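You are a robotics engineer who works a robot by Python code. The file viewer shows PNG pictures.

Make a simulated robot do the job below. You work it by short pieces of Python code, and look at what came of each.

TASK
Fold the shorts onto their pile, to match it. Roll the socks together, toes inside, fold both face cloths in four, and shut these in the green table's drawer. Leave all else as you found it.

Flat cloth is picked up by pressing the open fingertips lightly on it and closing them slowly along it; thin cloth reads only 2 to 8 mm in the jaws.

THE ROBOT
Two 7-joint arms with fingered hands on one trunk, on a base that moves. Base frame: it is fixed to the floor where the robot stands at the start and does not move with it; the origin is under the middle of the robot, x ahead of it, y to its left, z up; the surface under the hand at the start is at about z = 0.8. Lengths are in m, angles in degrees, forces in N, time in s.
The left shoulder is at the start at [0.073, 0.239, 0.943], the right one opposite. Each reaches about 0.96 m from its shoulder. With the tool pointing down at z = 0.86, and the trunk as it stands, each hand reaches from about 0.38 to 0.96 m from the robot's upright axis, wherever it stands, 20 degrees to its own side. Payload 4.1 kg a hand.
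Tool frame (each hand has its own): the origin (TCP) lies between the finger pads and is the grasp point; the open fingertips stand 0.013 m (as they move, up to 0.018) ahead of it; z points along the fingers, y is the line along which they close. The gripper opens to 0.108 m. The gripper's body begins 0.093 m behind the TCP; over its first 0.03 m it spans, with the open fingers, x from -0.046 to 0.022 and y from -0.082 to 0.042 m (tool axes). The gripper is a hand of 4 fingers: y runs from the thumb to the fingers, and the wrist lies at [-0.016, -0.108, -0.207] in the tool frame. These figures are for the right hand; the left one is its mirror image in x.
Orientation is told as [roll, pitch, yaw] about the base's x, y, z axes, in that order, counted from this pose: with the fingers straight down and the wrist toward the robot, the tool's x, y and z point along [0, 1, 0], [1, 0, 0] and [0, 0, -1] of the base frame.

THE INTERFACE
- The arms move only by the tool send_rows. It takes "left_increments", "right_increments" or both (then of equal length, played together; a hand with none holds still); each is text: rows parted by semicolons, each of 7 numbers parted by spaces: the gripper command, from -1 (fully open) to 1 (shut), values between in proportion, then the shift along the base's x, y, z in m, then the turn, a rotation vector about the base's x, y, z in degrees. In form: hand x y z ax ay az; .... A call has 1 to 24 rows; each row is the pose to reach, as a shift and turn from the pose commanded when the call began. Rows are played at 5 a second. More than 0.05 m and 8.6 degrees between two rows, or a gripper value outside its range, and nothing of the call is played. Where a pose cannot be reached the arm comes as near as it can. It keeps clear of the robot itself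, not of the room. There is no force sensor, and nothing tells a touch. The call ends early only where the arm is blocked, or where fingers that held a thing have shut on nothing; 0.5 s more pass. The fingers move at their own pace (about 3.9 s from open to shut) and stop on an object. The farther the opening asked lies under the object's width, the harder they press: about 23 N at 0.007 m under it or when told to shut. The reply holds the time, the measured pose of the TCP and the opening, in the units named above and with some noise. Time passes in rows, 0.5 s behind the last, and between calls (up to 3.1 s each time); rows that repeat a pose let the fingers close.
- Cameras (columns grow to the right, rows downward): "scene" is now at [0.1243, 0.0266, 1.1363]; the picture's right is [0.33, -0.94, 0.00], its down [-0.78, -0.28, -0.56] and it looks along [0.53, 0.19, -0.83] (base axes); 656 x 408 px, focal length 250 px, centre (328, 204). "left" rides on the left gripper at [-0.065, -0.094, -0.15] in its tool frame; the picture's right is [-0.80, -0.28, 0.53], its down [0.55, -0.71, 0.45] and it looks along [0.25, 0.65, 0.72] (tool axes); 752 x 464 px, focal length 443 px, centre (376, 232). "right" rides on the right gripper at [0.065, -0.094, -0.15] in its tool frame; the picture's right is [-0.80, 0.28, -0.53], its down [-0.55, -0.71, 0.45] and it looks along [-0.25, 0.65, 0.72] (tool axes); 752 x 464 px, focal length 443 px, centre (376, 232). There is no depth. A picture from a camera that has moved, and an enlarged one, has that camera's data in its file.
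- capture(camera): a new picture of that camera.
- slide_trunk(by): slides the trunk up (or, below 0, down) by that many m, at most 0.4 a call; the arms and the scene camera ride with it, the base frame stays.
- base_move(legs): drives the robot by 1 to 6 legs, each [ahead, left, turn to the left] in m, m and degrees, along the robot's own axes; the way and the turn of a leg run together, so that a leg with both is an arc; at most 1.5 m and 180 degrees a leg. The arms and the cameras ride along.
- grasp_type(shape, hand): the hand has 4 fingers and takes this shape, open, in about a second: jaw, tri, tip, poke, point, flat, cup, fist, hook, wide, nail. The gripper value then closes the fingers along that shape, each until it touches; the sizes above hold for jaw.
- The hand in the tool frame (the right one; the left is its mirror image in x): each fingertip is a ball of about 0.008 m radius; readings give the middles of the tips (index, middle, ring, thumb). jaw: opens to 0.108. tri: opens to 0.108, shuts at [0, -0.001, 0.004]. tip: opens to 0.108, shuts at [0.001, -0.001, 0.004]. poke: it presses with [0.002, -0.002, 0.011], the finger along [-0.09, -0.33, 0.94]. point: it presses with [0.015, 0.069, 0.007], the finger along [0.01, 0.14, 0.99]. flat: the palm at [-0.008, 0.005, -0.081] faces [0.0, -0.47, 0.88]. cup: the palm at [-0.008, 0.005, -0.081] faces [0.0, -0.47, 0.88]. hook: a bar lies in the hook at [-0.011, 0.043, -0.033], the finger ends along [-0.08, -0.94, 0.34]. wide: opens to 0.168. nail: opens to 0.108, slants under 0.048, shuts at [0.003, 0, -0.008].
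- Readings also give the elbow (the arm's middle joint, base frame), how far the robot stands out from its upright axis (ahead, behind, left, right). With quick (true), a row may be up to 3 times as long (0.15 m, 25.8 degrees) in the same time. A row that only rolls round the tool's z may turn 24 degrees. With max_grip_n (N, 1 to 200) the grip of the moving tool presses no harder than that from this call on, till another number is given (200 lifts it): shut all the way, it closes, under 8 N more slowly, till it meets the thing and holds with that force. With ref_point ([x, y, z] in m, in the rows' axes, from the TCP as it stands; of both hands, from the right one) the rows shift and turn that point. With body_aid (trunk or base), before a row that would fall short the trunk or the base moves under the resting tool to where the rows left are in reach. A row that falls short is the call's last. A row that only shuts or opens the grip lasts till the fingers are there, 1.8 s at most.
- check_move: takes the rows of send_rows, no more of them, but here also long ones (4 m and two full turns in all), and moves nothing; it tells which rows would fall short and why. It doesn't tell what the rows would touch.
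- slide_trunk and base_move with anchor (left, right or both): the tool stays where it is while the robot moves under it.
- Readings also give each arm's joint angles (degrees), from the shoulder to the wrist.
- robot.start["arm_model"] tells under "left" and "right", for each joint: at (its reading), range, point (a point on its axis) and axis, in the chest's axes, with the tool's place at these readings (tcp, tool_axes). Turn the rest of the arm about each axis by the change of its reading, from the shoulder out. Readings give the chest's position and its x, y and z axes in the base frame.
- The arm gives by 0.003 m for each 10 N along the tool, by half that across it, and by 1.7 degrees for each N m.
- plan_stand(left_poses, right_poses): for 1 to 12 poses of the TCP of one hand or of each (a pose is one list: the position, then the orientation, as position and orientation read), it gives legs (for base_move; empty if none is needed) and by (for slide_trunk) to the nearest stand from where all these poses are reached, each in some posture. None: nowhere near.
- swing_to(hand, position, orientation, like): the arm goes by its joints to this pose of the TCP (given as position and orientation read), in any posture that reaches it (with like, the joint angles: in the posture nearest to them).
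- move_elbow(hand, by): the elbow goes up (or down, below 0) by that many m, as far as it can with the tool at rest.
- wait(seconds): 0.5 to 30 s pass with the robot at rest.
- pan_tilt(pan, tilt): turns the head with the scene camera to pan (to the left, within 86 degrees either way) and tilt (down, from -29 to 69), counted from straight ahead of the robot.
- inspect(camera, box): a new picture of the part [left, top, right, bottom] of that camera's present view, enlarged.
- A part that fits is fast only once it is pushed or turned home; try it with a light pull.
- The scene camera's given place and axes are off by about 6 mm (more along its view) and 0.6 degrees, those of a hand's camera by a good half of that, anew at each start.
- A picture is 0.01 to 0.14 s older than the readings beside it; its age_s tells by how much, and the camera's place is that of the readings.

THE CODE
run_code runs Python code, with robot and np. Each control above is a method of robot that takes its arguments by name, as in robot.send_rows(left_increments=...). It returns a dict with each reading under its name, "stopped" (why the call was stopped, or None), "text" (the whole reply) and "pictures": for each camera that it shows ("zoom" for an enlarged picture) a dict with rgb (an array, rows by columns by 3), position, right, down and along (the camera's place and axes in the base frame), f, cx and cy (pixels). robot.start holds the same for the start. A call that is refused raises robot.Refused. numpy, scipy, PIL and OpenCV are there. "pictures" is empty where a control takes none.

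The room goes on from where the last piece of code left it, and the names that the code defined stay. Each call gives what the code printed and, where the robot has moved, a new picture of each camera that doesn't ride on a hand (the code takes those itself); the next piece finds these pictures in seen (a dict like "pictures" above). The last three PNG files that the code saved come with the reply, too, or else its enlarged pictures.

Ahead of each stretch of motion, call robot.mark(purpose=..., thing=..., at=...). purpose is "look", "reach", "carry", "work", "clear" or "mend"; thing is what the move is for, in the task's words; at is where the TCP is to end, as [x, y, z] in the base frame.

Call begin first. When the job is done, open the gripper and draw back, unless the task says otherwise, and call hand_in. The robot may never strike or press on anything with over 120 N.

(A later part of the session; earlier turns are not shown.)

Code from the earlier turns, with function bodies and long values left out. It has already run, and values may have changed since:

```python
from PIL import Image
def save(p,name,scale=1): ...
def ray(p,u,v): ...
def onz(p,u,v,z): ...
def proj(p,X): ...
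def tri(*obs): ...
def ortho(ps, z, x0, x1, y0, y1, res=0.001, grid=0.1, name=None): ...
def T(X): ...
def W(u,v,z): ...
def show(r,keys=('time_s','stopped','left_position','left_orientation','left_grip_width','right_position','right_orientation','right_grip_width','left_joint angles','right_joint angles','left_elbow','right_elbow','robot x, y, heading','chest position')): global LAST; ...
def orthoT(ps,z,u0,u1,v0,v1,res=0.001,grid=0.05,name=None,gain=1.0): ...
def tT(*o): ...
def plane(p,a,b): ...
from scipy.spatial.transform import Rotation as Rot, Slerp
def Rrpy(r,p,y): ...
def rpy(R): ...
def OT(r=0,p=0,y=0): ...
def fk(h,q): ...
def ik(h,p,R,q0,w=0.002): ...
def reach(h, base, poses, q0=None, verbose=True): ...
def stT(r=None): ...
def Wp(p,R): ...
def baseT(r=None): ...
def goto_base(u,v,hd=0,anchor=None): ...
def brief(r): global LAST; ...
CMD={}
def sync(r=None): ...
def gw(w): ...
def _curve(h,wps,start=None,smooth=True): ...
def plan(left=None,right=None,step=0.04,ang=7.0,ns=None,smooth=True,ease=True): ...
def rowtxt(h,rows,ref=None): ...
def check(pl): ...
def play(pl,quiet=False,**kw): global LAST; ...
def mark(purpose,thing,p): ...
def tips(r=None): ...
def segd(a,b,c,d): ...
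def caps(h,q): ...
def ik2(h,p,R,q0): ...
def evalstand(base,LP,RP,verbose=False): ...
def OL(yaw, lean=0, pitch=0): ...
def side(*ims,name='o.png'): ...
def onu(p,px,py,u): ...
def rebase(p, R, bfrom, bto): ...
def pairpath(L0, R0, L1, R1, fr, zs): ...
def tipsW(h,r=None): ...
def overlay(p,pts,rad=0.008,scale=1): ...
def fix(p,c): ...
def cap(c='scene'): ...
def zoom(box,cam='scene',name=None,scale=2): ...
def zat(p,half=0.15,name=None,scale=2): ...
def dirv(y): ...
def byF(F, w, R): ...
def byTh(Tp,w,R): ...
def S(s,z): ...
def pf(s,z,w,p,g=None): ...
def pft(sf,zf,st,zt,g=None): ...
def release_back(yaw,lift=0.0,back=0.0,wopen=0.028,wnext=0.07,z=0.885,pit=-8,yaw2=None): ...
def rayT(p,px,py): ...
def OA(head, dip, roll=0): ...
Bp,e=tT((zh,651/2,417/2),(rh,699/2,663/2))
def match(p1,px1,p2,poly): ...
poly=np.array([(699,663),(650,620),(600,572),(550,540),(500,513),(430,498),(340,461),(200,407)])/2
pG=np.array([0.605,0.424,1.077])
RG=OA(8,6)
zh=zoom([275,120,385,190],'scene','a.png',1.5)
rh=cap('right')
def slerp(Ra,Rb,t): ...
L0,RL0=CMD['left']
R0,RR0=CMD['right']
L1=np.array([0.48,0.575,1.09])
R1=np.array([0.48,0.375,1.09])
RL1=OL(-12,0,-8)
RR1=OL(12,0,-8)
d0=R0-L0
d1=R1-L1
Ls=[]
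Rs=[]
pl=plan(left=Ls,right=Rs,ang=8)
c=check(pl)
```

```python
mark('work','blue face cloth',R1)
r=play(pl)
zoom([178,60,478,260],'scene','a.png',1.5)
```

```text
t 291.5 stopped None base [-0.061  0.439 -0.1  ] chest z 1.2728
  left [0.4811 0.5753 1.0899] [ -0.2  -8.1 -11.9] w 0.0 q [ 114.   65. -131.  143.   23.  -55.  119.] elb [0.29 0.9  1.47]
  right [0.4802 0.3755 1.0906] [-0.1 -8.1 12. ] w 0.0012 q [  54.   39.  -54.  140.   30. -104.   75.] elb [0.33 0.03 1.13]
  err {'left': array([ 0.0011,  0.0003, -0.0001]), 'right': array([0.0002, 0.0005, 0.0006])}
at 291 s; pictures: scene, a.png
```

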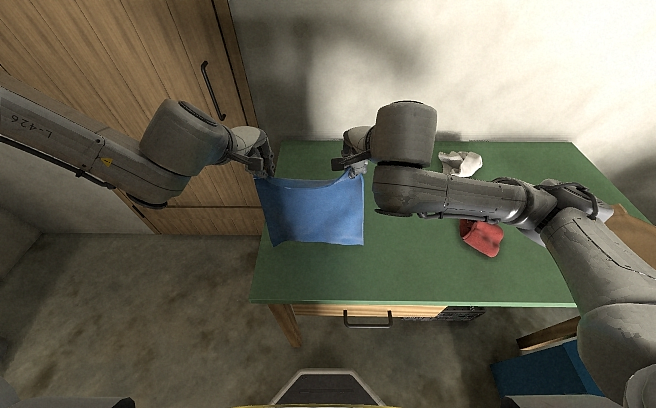

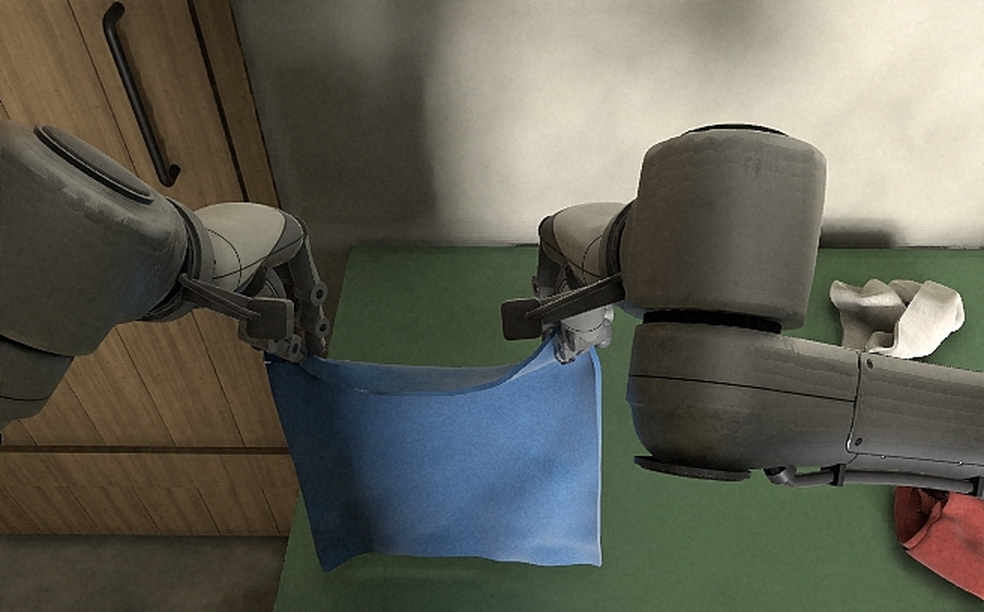

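```python
zh=zoom([238,140,398,260],'scene','a.png',2); lh=cap('left'); rh=cap('right'); side(Image.fromarray(np.asarray(lh['rgb']).astype(np.uint8)),Image.fromarray(np.asarray(rh['rgb']).astype(np.uint8)))
z0=zoom([178,60,478,260],'scene')
for px in [(327,570),(602,567),(460,556)]:
    o,d=rayT(z0,px[0]/1.5,px[1]/1.5); print([np.round(o+d*(u-o[0])/d[0],3) for u in (0.46,0.48,0.50)])
tips()
```

```text
[array([0.46 , 0.598, 0.808]), array([0.48 , 0.606, 0.773]), array([0.5  , 0.614, 0.739])]
[array([0.46 , 0.325, 0.814]), array([0.48 , 0.32 , 0.779]), array([0.5  , 0.314, 0.745])]
[array([0.46 , 0.465, 0.834]), array([0.48 , 0.466, 0.801]), array([0.5  , 0.468, 0.768])]
left tool [[-0.0132, 0.0065, 0.0045], [0.0089, 0.0074, 0.0055], [0.0267, 0.0008, 0.0012], [-0.0024, -0.0037, 0.0026]] 
   z [1.0784 1.0775 1.0807 1.0788]
right tool [[0.008, 0.0099, 0.0035], [-0.009, 0.0086, 0.0045], [-0.027, 0.0035, 0.0008], [0.0021, -0.0033, 0.001]] 
   z [1.0805 1.0794 1.0823 1.0811]
at 293 s; pictures: a.png, o.png
```

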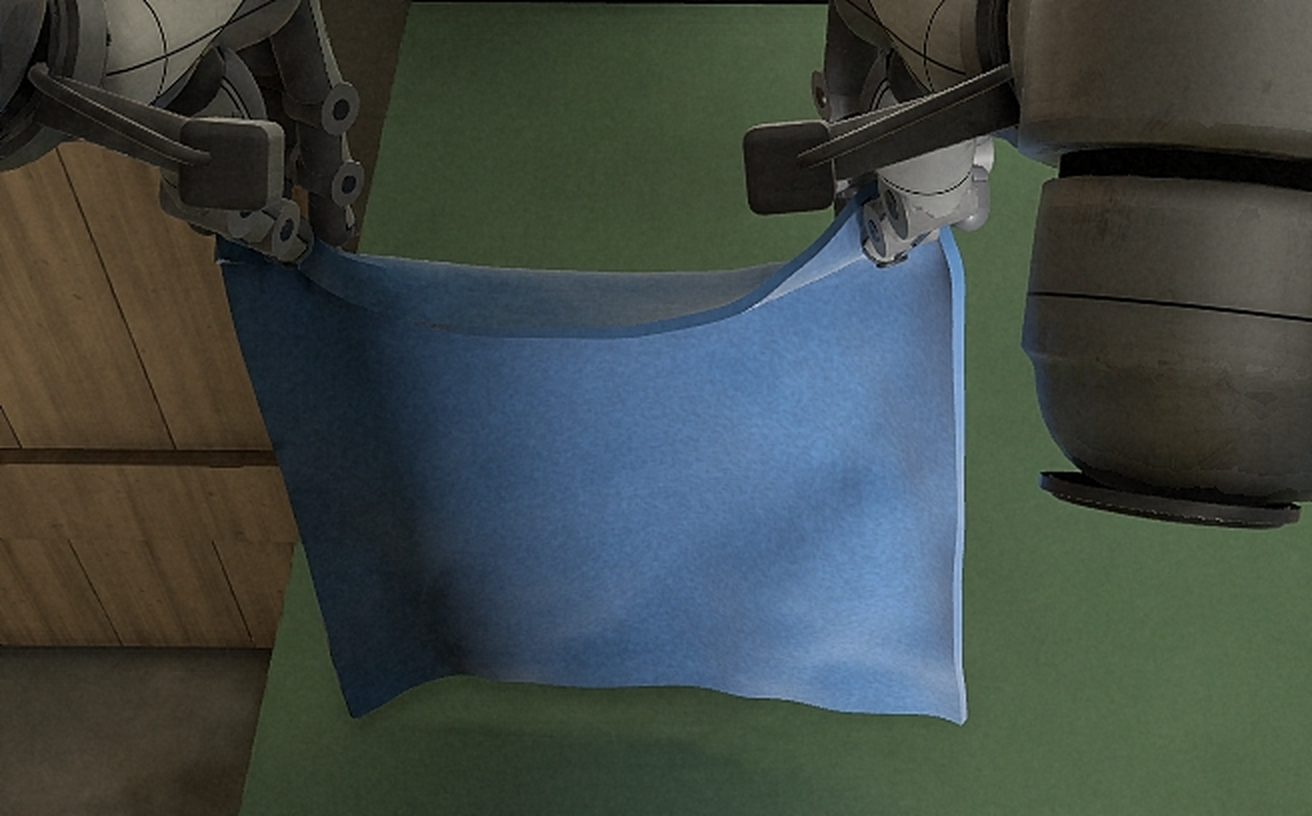

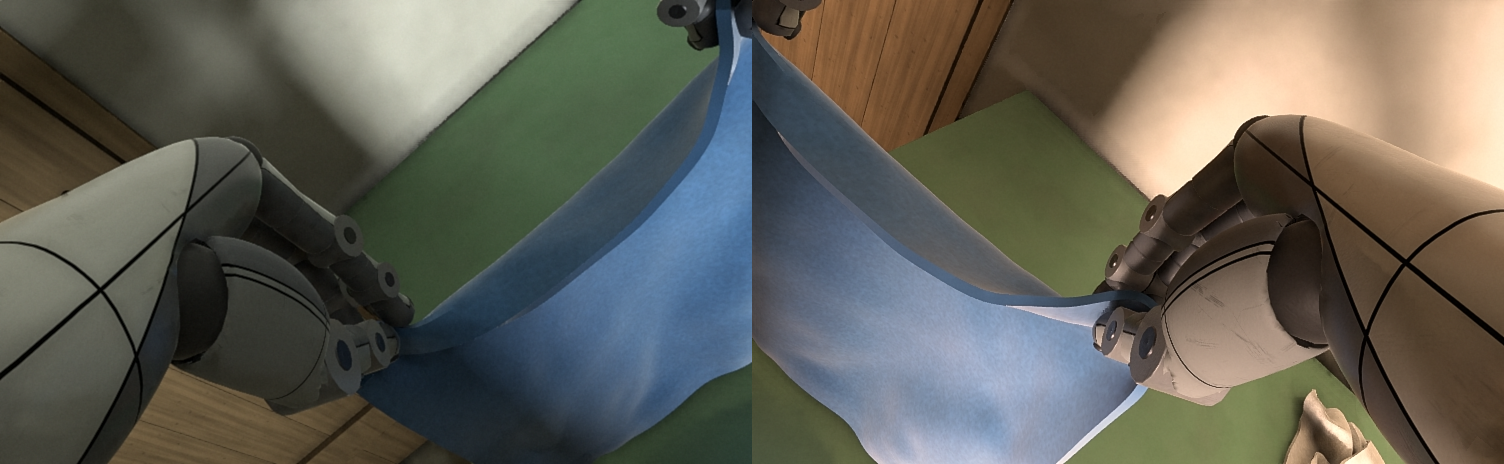

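```python
vc=0.473; hw=0.107
def both(u,z,pit,hw=hw,vc=vc,yaw=12,g=1.0,du=0.0):
    return ((u+du,vc+hw,z),OL(-yaw,0,pit),g),((u-du,vc-hw,z),OL(yaw,0,pit),g)
Wp=[both(0.50,1.07,-6,0.104),both(0.55,1.025,-3),both(0.605,0.965,0),both(0.64,0.915,0)]
pl=plan(left=[w[0] for w in Wp],right=[w[1] for w in Wp],step=0.024)
c=check(pl); print(c['text'][:60])
mark('work','blue face cloth',Wp[-1][1][0])
r=play(pl)
zh=zat((0.53,0.47,0.83),0.17,'a.png',2)
```

```text
check (10 rows): every row is in reach
left fingertips at the last pose, as now bent (base frame): [[0.77, 0.376, 0.91], [0.781, 0.395, 0.91], [0.783, 0.414, 0.914], [0.766, 0.39, 0.913]]
right fingertips at the last pose, as now bent (base frame): [[0.724, 0.192, 0.91], [0.721, 0.175, 0.911], [0.715, 0.157, 0.915], [0.71, 0.186, 0.914]]
every row is in reach
left fingertips at the last pose, as n
t 296.2 stopped None base [-0.061  0.439 -0.1  ] chest z 1.2721
  left [0.6411 0.58   0.914 ] [  0.   -0.2 -12. ] w 0.0 q [  91.   47. -123.  101.   30.  -35.  106.] elb [0.37 0.84 1.33]
  right [0.6399 0.3658 0.915 ] [-0.1  0.  12. ] w 0.0009 q [ 50.  33. -59.  98.  29. -73.  58.] elb [0.32 0.06 1.08]
  err {'left': array([ 0.0011,  0.    , -0.001 ]), 'right': array([-0.0001, -0.0002, -0.    ])}
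at 296 s; pictures: scene, a.png
```

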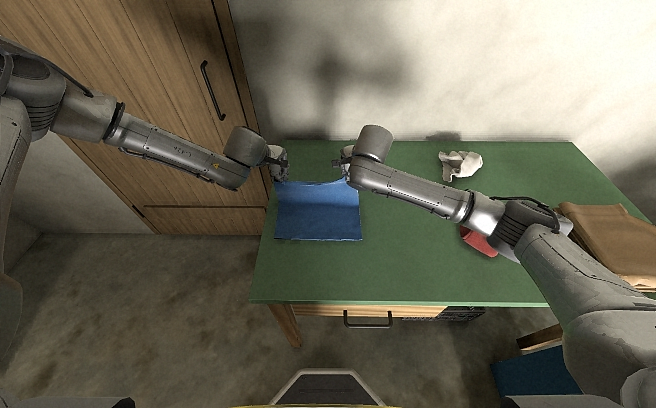

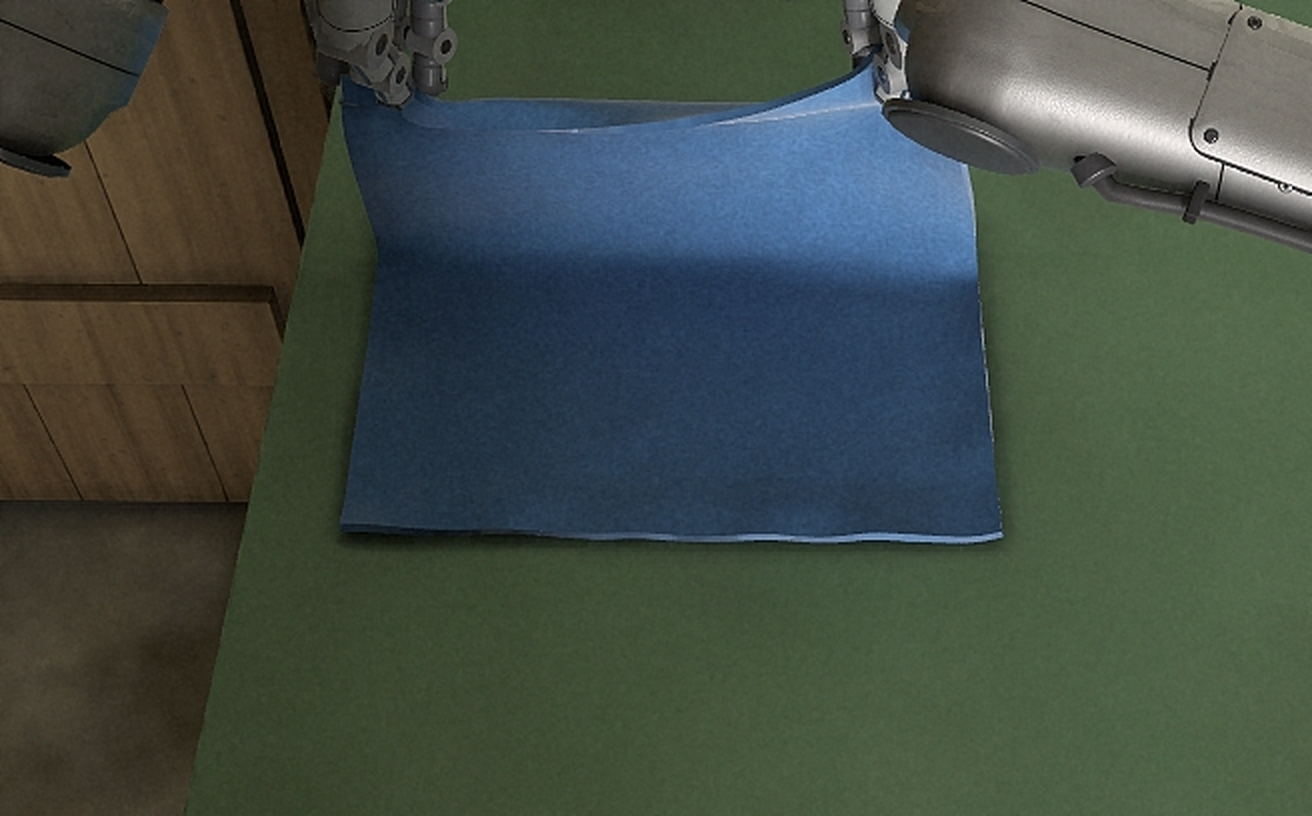

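```python
for px in [(341,526),(1002,535),(378,245),(976,285)]: print(np.round(T(onz(zh,px[0]/2,px[1]/2,0.805)),4))
z1=zat((0.64,0.585,0.915),0.045,None); z2=zat((0.64,0.36,0.915),0.045,None)
l1=zoom([250,230,600,446],'left'); r1=zoom([160,230,510,446],'right')
def I(p,s=1): 
    im=Image.fromarray(np.asarray(p['rgb']).astype(np.uint8)); return im.resize((int(im.width*s),int(im.height*s)),Image.LANCZOS)
side(I(z1),I(z2),name='a.png'); side(I(l1),I(r1),name='o.png')
```

```text
[0.49   0.6023 0.805 ]
[0.4856 0.3275 0.805 ]
[0.6436 0.6057 0.805 ]
[0.6194 0.3273 0.805 ]
at 296 s; pictures: a.png, o.png
```

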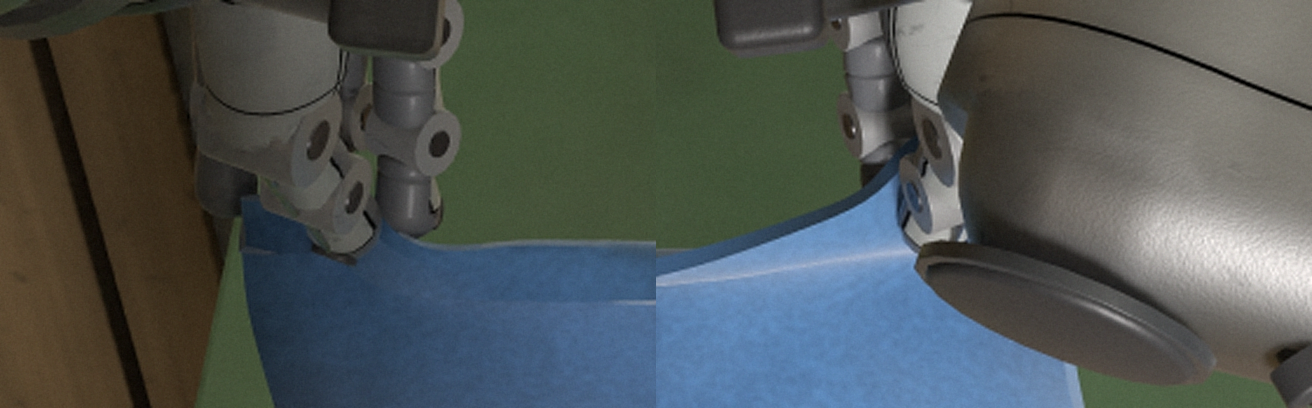

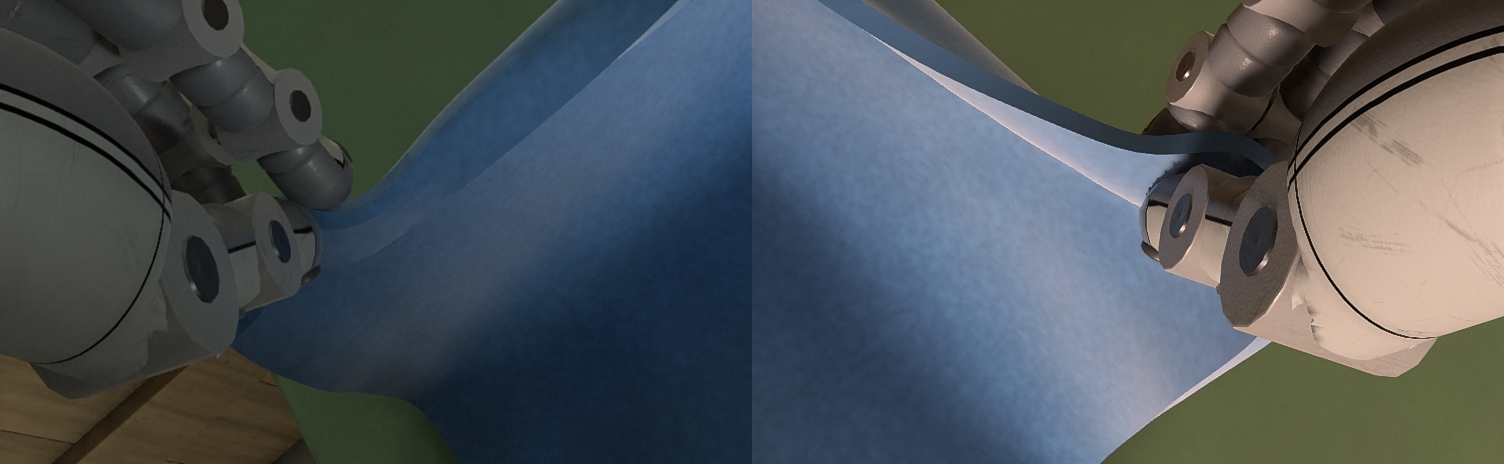

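```python
k=dict(hw=0.109,vc=0.4715,du=0.003)
Wp=[both(0.59,0.905,0,**k),both(0.548,0.878,-3,**k),both(0.522,0.848,-6,**k),both(0.513,0.828,-8,**k)]
pl=plan(left=[w[0] for w in Wp],right=[w[1] for w in Wp],step=0.02)
c=check(pl); print(c['text'][:60])
mark('work','blue face cloth',Wp[-1][1][0])
r=play(pl)
zh=zat((0.54,0.465,0.81),0.11,'a.png',2)
side(I(cap('left')),I(cap('right')))
```

```text
check (9 rows): every row is in reach
left fingertips at the last pose, as now bent (base frame): [[0.651, 0.409, 0.824], [0.662, 0.428, 0.824], [0.664, 0.447, 0.827], [0.647, 0.423, 0.825]]
right fingertips at the last pose, as now bent (base frame): [[0.598, 0.222, 0.825], [0.595, 0.206, 0.826], [0.588, 0.188, 0.829], [0.584, 0.217, 0.827]]
every row is in reach
left fingertips at the last pose, as n
t 299.3 stopped None base [-0.061  0.439 -0.1  ] chest z 1.2728
  left [0.5172 0.5801 0.8278] [  0.   -8.1 -11.9] w 0.0 q [  71.   50. -120.  113.   -4.  -56.  122.] elb [0.34 0.89 1.23]
  right [0.5091 0.3623 0.8286] [ 0.1 -8.2 12. ] w 0.0009 q [ 31.  36. -67. 113.  -0. -70.  71.] elb [0.22 0.02 1.  ]
  err {'left': array([ 0.0012, -0.0004, -0.0002]), 'right': array([-0.0009, -0.0002,  0.0006])}
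at 299 s; pictures: scene, a.png, o.png
```

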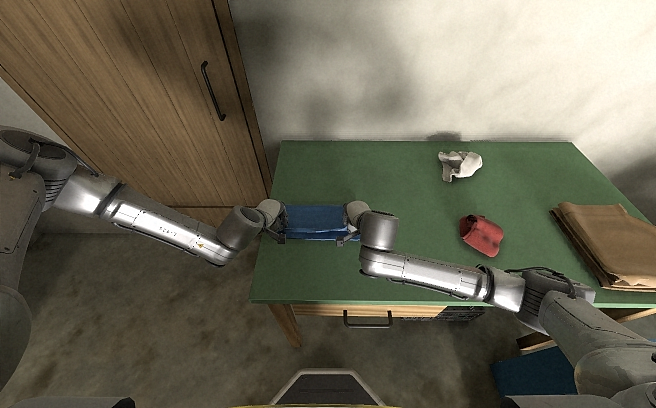

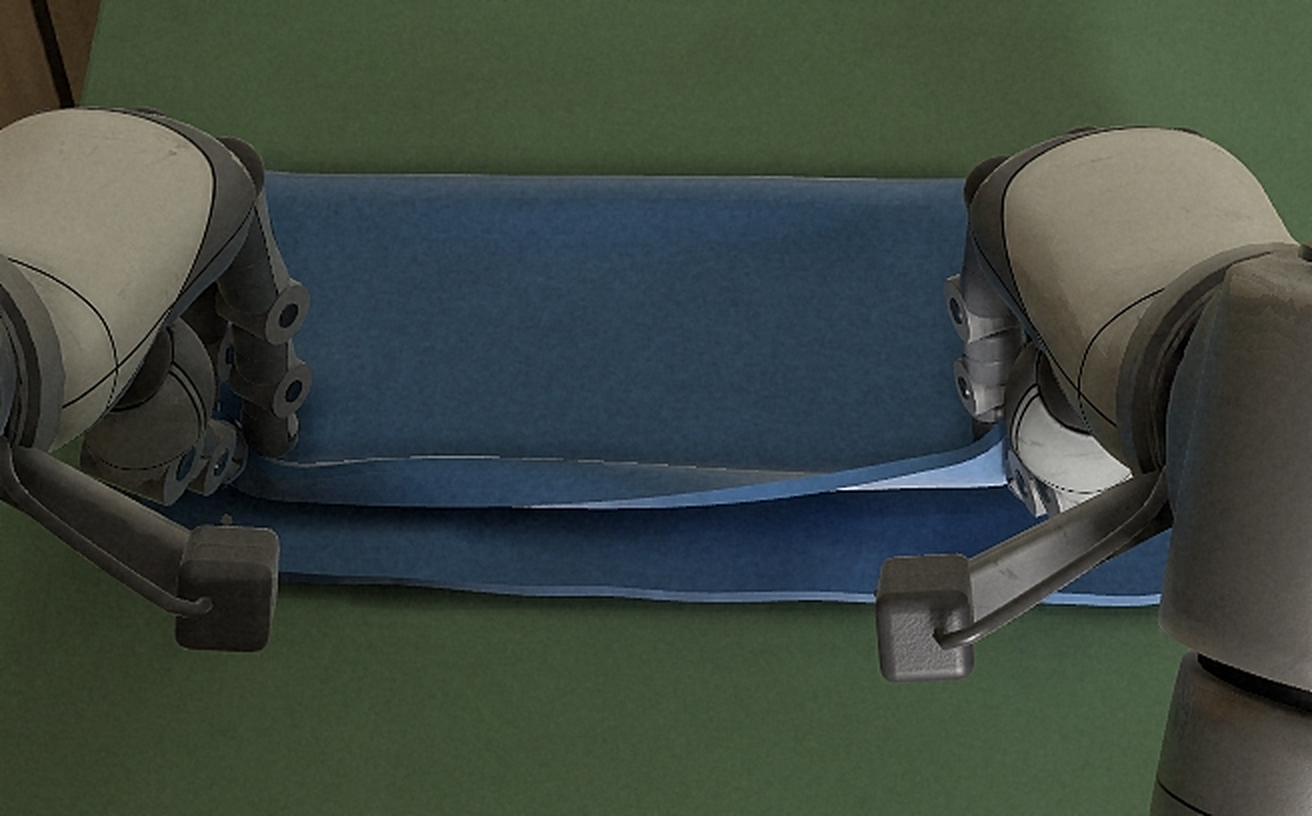

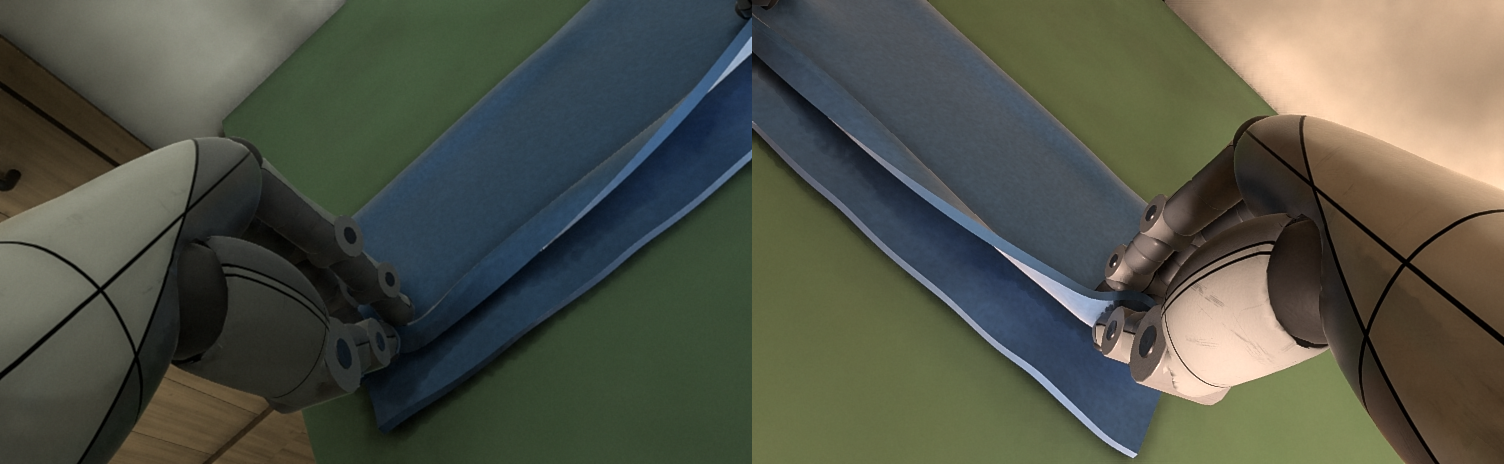

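```python
lh=cap('left'); rh=cap('right')
for px in [(300,582),(620,595),(1100,603)]: print('bottom',np.round(T(onz(zh,px[0]/2,px[1]/2,0.803)),4))
for px in [(300,175),(620,178),(940,180)]: print('fold',np.round(T(onz(zh,px[0]/2,px[1]/2,0.812)),4))
poly=np.array([(410,350),(470,305),(560,238),(640,165),(700,92)])
for px in [(330,501),(450,507),(620,505),(800,490)]: print(match(zh,np.array(px)/2,lh,poly))
print(T(onz(lh,384,431,0.803)),T(onz(rh,1136-752,458,0.803)))
```

```text
bottom [0.4904 0.5595 0.803 ]
bottom [0.4864 0.4759 0.803 ]
bottom [0.484  0.3513 0.803 ]
fold [0.6207 0.5714 0.812 ]
fold [0.6195 0.4797 0.812 ]
fold [0.6188 0.3882 0.812 ]
(array([0.512 , 0.5531, 0.8083]), np.float64(0.24), array([447.2414, 322.069 ]))
(array([0.5157, 0.5223, 0.7997]), np.float64(0.24), array([504.1379, 279.5862]))
(array([0.5497, 0.4799, 0.7489]), np.float64(0.24), array([560., 238.]))
(array([0.6057, 0.4272, 0.6726]), np.float64(0.1), array([593.1034, 207.7931]))
[0.4951 0.6027 0.803 ] [0.4819 0.3222 0.803 ]
at 299 s; pictures: none, as the robot has not moved
```

```python
k=dict(hw=0.109,vc=0.4715,du=0.004)
a=both(0.506,0.826,-6,**k)
mark('work','blue face cloth',a[1][0])
def opened(w,wo,dz=0):
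    p,R,g=w; return (np.array(p)-R[:,1]*wo/2+[0,0,dz],R,gw(wo))
Lw=[a[0],opened(a[0],0.032,0.002),opened(a[0],0.045,0.04),((0.47,0.72,0.95),OL(-15,0,-10),gw(0.05)),((0.46,0.88,0.99),OL(-20,0,-15),gw(0.05))]
Rw=[a[1],opened(a[1],0.032,0.002),opened(a[1],0.045,0.035),((0.52,0.335,0.872),OL(50,0,-6),gw(0.05)),((0.552,0.33,0.862),OL(88,0,-6),gw(0.048))]
pl=plan(left=Lw,right=Rw,ns=[1,6,3,5,5],ang=8)
c=check(pl); print(c['text'][:60])
if 'every row' in c['text']:
    r=play(pl)
    zh=zat((0.54,0.465,0.81),0.11,'a.png',2); save(cap('right'),'r.png',1)
```

```text
check (20 rows): every row is in reach
left fingertips at the last pose, as now bent (base frame): [[0.675, 0.712, 0.987], [0.689, 0.729, 0.987], [0.692, 0.749, 0.989], [0.673, 0.727, 0.987]]
right fingertips at the last pose, as now bent (base frame): [[0.614, 0.185, 0.858], [0.63, 0.178, 0.859], [0.645, 0.168, 0.863], [0.616, 0.171, 0.861]]
every row is in reach
left fingertips at the last pose, as n
t 305.4 stopped None base [-0.061  0.439 -0.1  ] chest z 1.2716
  left [0.4609 0.8794 0.9899] [ -0.  -15.2 -19.9] w 0.0496 q [  9. 100. -43. 110. -55.   2. 143.] elb [0.04 1.06 1.32]
  right [0.5516 0.33   0.863 ] [ 0.  -6.1 88. ] w 0.0484 q [ 66.  51. -84.  95. 113. -35. -51.] elb [ 0.34 -0.01  1.21]
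  err {'left': array([ 0.0009, -0.0006, -0.0001]), 'right': array([-0.0004,  0.    ,  0.001 ])}
at 305 s; pictures: scene, a.png, r.png
```

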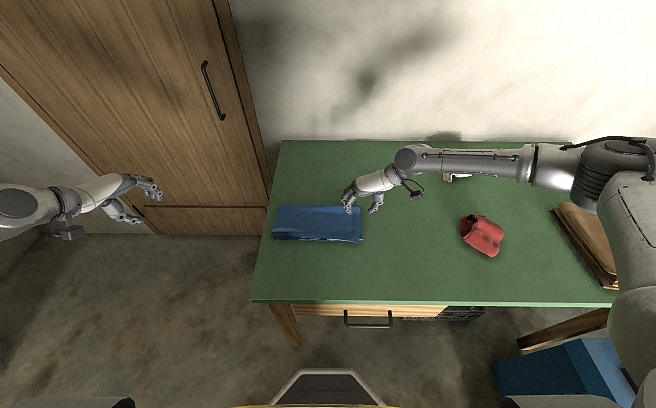

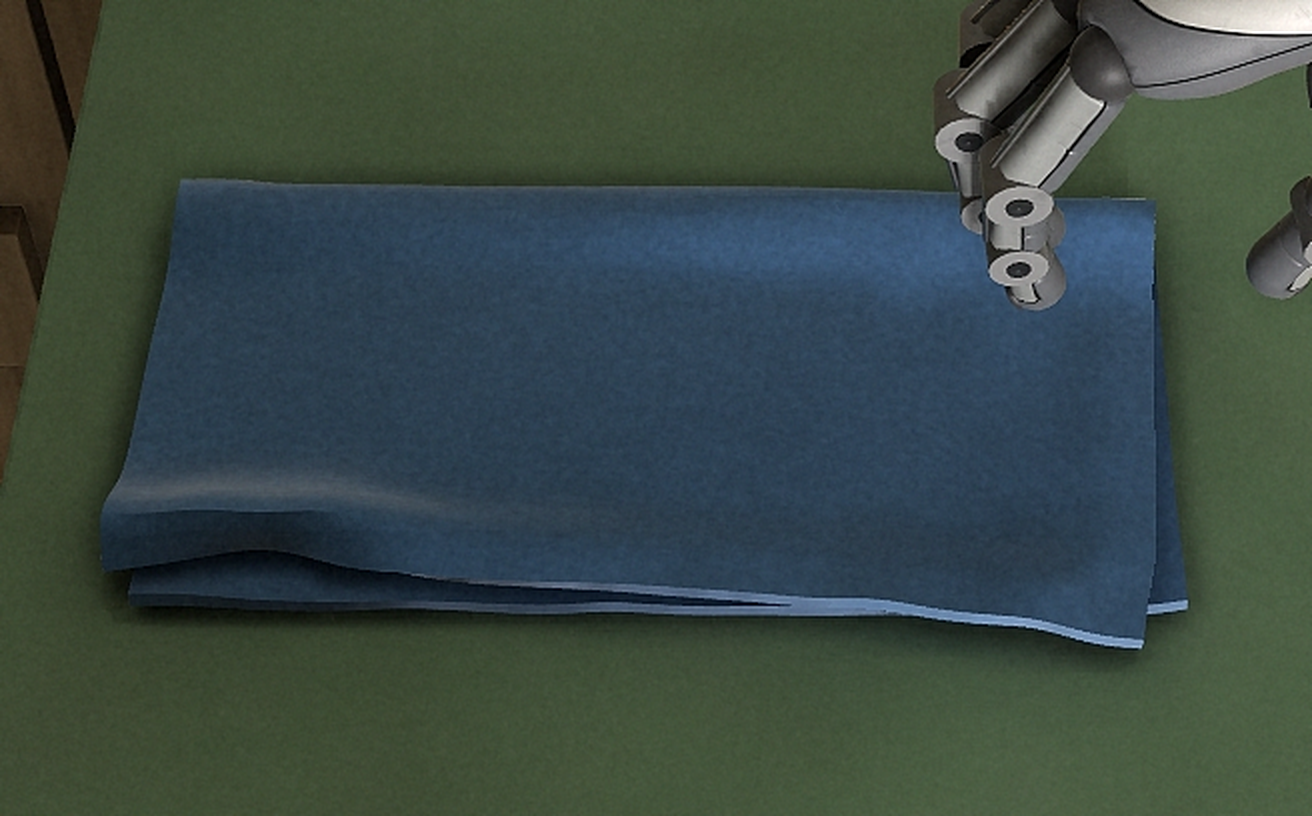

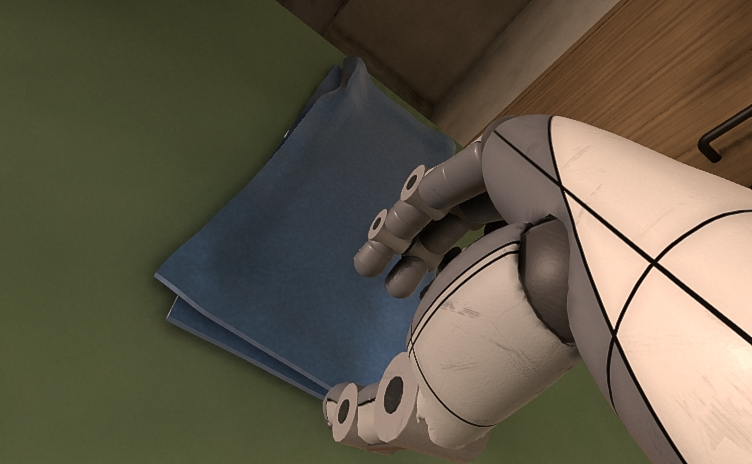

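```python
for nm,px,z in [('top near R',(1143,641),0.808),('bot near R',(1188,602),0.805),('top mid R',(1156,430),0.81),('bot mid R',(1170,440),0.805),('far R',(1156,203),0.815),('far L',(181,181),0.812),('top near L',(104,568),0.812),('bot near L',(131,594),0.805),('mid L',(145,380),0.81)]:
    print(nm,np.round(T(onz(zh,px[0]/2,px[1]/2,z)),4))
rz=zoom([130,230,430,415],'right','r.png',1.5)
rh=cap('right'); print(tT((zh,1143/2,641/2),(rh,156,274)),tT((zh,1188/2,602/2),(rh,168,318)))
```

```text
top near R [0.472 0.34  0.808]
bot near R [0.4855 0.3269 0.805 ]
top mid R [0.5366 0.3314 0.81  ]
bot mid R [0.5368 0.3271 0.805 ]
far R [0.6118 0.3255 0.815 ]
far L [0.6223 0.6053 0.812 ]
top near L [0.4914 0.609  0.812 ]
bot near L [0.4879 0.6027 0.805 ]
mid L [0.5531 0.6068 0.81  ]
(array([0.4695, 0.3384, 0.8081]), [array([3.7, 4.2]), array([ 6.6, -1.7])]) (array([0.4844, 0.3249, 0.8028]), [array([3.7, 4.1]), array([ 6.6, -2. ])])
at 305 s; pictures: r.png
```

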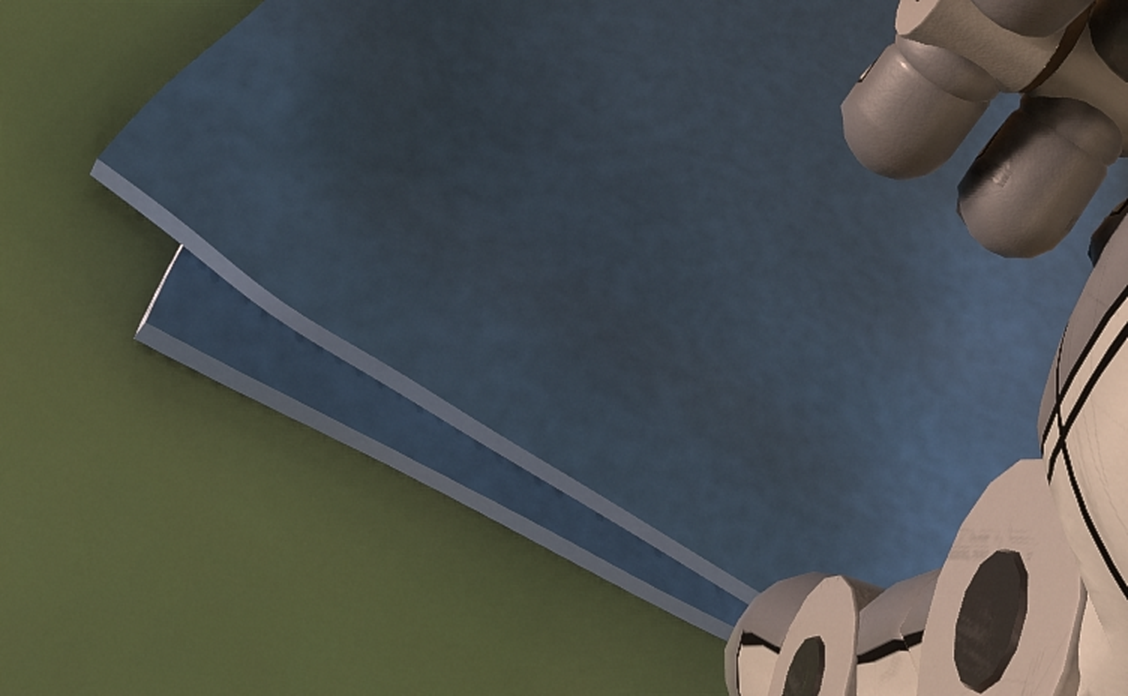

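```python
YF=90; df=dirv(90); N0=np.array([0.547,0.326,0])
seq=[pft(0.039,0.8150,-0.018,0.8078),pft(0.039,0.8150,0.003,0.8078),pft(0.039,0.8155,0.011,0.814),pft(0.039,0.8165,0.016,0.823),pft(0.039,0.8175,0.017,0.826,1.0)]
for s in seq: print(np.round(s[0],4),np.round(rpy(s[1])),round(s[2],2))
pl=plan(right=seq,ns=[3,4,3,3,2],smooth=False)
c=check(pl); print(c['text'][:60])
mark('reach','blue face cloth',seq[-1][0])
r=play(pl,max_grip_n=12)
zh=zat((0.54,0.37,0.82),0.07,'a.png',1.5); save(cap('right'),'r.png',1.5); tips()
```

```text
[0.547  0.336  0.8154] [-0. -7. 90.] 0.23
[0.547  0.3462 0.8153] [  0. -11.  90.] 0.62
[0.547  0.3508 0.8187] [ 0. -3. 90.] 0.78
[0.547  0.3546 0.8236] [ 0. 16. 90.] 0.85
[0.547  0.3554 0.8255] [ 0. 21. 90.] 1.0
check (15 rows): every row is in reach
right fingertips at the last pose, as now bent (base frame): [[0.619, 0.228, 0.811], [0.638, 0.223, 0.811], [0.656, 0.22, 0.814], [0.615, 0.168, 0.835]]
every row is in reach
right fingertips at the last pose, as 
t 308.9 stopped None base [-0.061  0.439 -0.1  ] chest z 1.2711
  left [0.4609 0.8798 0.9899] [ -0.  -15.2 -19.9] w 0.0496 q [  9. 101. -43. 110. -56.   2. 143.] elb [0.04 1.06 1.33]
  right [0.5471 0.356  0.8261] [ 0.2 21.  89.8] w 0.0124 q [  81.   36. -105.   93.   91.  -41.  -20.] elb [0.39 0.09 1.25]
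  err {'right': array([0.0001, 0.0005, 0.0006])}
left tool [[-0.0085, 0.0318, 0.0037], [0.0108, 0.0316, 0.0033], [0.027, 0.0331, 0.0009], [0.0027, -0.0333, 0.0031]] 
   z [0.9867 0.987  0.9897 0.9702]
right tool [[0.0077, 0.012, 0.0031], [-0.0107, 0.0121, 0.0034], [-0.0269, 0.0092, -0.0001], [0.0006, -0.0067, 0.0006]] 
   z [0.8109 0.8106 0.8148 0.8199]
at 309 s; pictures: scene, a.png, r.png
```

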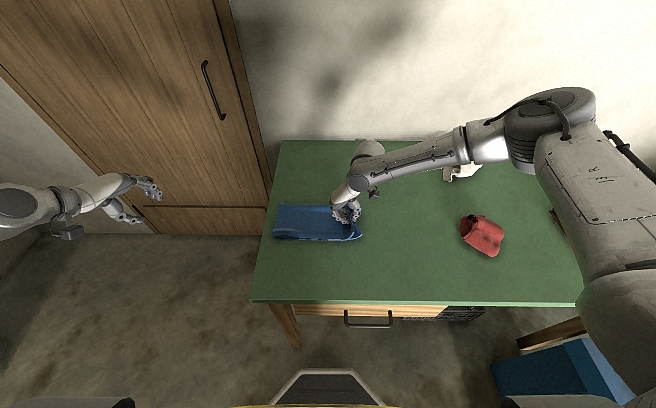

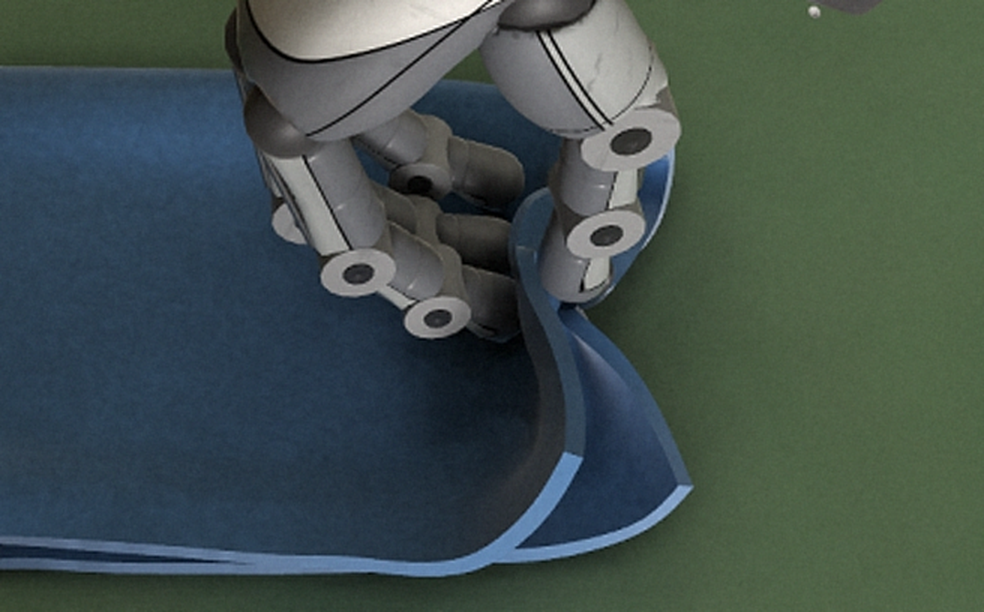

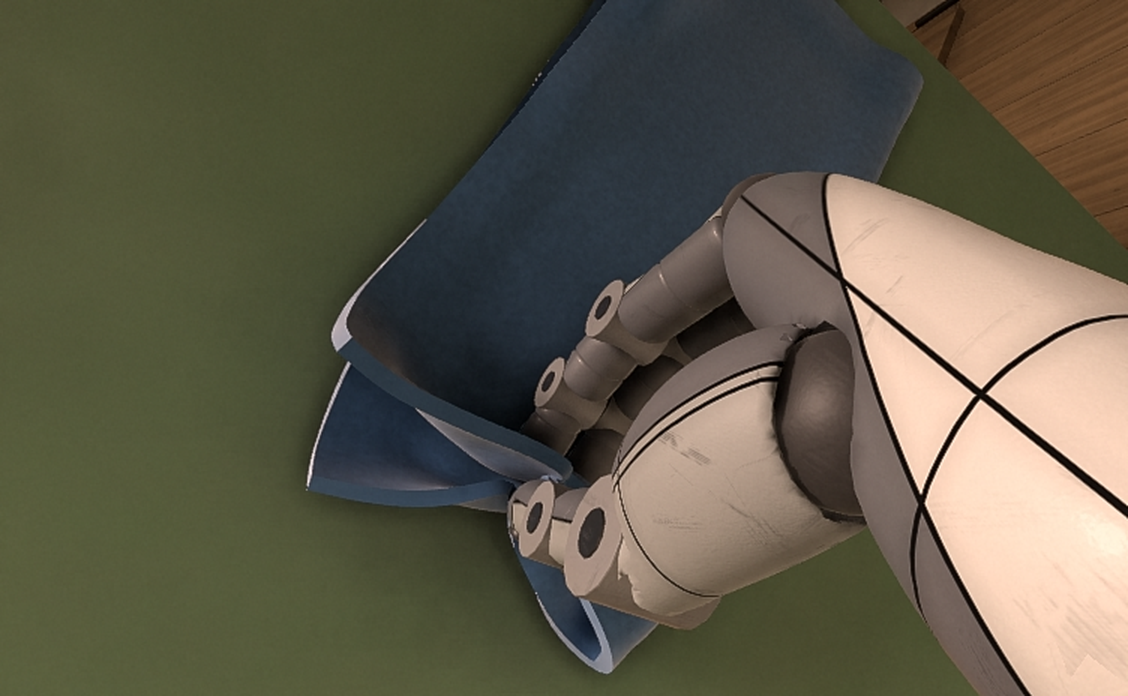

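```python
arc=[(0.547,0.368,0.855,12),(0.549,0.41,0.895,8),(0.551,0.465,0.910,14),(0.554,0.52,0.895,28),(0.556,0.56,0.866,40),(0.556,0.581,0.842,45)]
pl=plan(right=[((u,v,z),OL(90,0,p),1.0) for u,v,z,p in arc],step=0.025)
c=check(pl); print(c['text'][:60])
mark('work','blue face cloth',arc[-1][:3])
if 'every row' in c['text']:
    r=play(pl)
    zh=zat((0.55,0.53,0.82),0.09,'a.png',2); save(cap('right'),'r.png',1.5); tips()
```

```text
check (12 rows): right hand would fall short: row 12 (row 12: the arm would meet the robot's body; short by 0.014 m and 2.0 degrees; the last pose is in reach with the trunk moved by -0.1 m; with body_aid the robot looks for a place from which the rows are in reach)
right fingertips at the last pose, as now bent (base frame): [[0.683, 0.422, 0.832], [0.699, 0.418, 0.832], [0.717, 0.413, 0.836], [0.686, 0.409, 0.847]]
right hand would fall short: row 12 (row 12: the arm would m
at 309 s; pictures: scene
```

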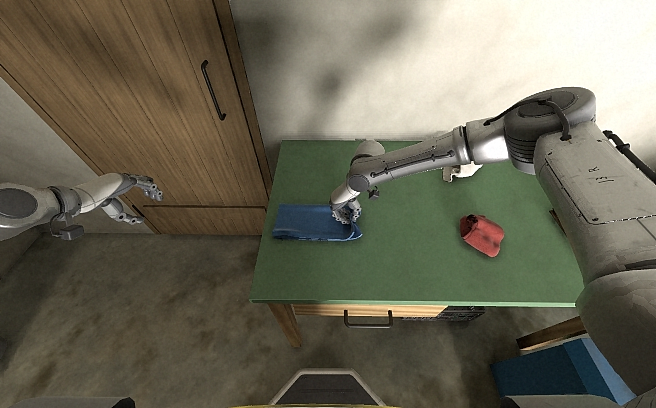

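```python
for pe in (36,30):
    arc=[(0.547,0.368,0.855,12),(0.549,0.41,0.895,8),(0.551,0.465,0.910,12),(0.554,0.52,0.895,pe-14),(0.556,0.56,0.866,pe-4),(0.556,0.581,0.840,pe)]
    rel=[(0.556,0.592,0.838,pe-3),(0.556,0.62,0.836,pe-14),(0.556,0.64,0.86,10)]
    pl=plan(right=[((u,v,z),OL(90,0,p),1.0) for u,v,z,p in arc+rel],step=0.025)
    c=check(pl); print(pe,c['text'][:260])
```

```text
check (16 rows): every row is in reach
right fingertips at the last pose, as now bent (base frame): [[0.7, 0.484, 0.855], [0.716, 0.479, 0.855], [0.733, 0.472, 0.859], [0.702, 0.464, 0.861]]
36 every row is in reach
right fingertips at the last pose, as now bent (base frame): [[0.7, 0.484, 0.855], [0.716, 0.479, 0.855], [0.733, 0.472, 0.859], [0.702, 0.464, 0.861]]
check (15 rows): every row is in reach
right fingertips at the last pose, as now bent (base frame): [[0.7, 0.484, 0.855], [0.716, 0.479, 0.855], [0.733, 0.472, 0.859], [0.702, 0.464, 0.861]]
30 every row is in reach
right fingertips at the last pose, as now bent (base frame): [[0.7, 0.484, 0.855], [0.716, 0.479, 0.855], [0.733, 0.472, 0.859], [0.702, 0.464, 0.861]]
at 309 s; pictures: scene
```

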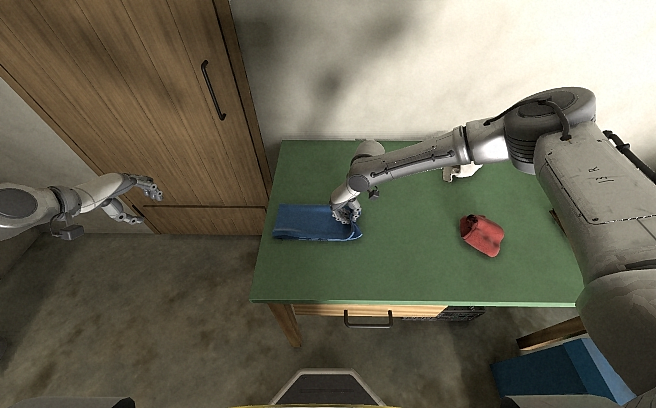

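```python
pe=36
arc=[(0.547,0.368,0.855,12),(0.549,0.41,0.895,8),(0.551,0.465,0.910,12),(0.554,0.52,0.895,pe-14),(0.556,0.56,0.866,pe-4),(0.556,0.579,0.840,pe)]
pl=plan(right=[((u,v,z),OL(90,0,p),1.0) for u,v,z,p in arc],step=0.025)
mark('work','blue face cloth',arc[-1][:3])
r=play(pl)
zh=zat((0.55,0.53,0.82),0.09,'a.png',2); save(cap('right'),'r.png',1.5); tips()
```

```text
t 312.6 stopped None base [-0.061  0.439 -0.1  ] chest z 1.2721
  left [0.4604 0.8801 0.9901] [ -0.  -15.2 -19.9] w 0.0496 q [  9. 101. -43. 110. -56.   2. 144.] elb [0.04 1.06 1.33]
  right [0.5563 0.5789 0.8407] [ 0.2 36.  90. ] w 0.0056 q [ 85.  -6. -99.  47.  98. -65. -22.] elb [0.37 0.36 1.21]
  err {'right': array([ 0.0003, -0.0001,  0.0007])}
left tool [[-0.0085, 0.0318, 0.0037], [0.0108, 0.0316, 0.0033], [0.027, 0.0331, 0.0009], [0.0027, -0.0333, 0.0031]] 
   z [0.9869 0.9872 0.9899 0.9704]
right tool [[0.0095, 0.0102, 0.0041], [-0.0099, 0.0113, 0.0042], [-0.0269, 0.0041, -0.0001], [0.001, -0.0066, 0.0019]] 
   z [0.8234 0.8226 0.8303 0.835 ]
at 313 s; pictures: scene, a.png, r.png
```

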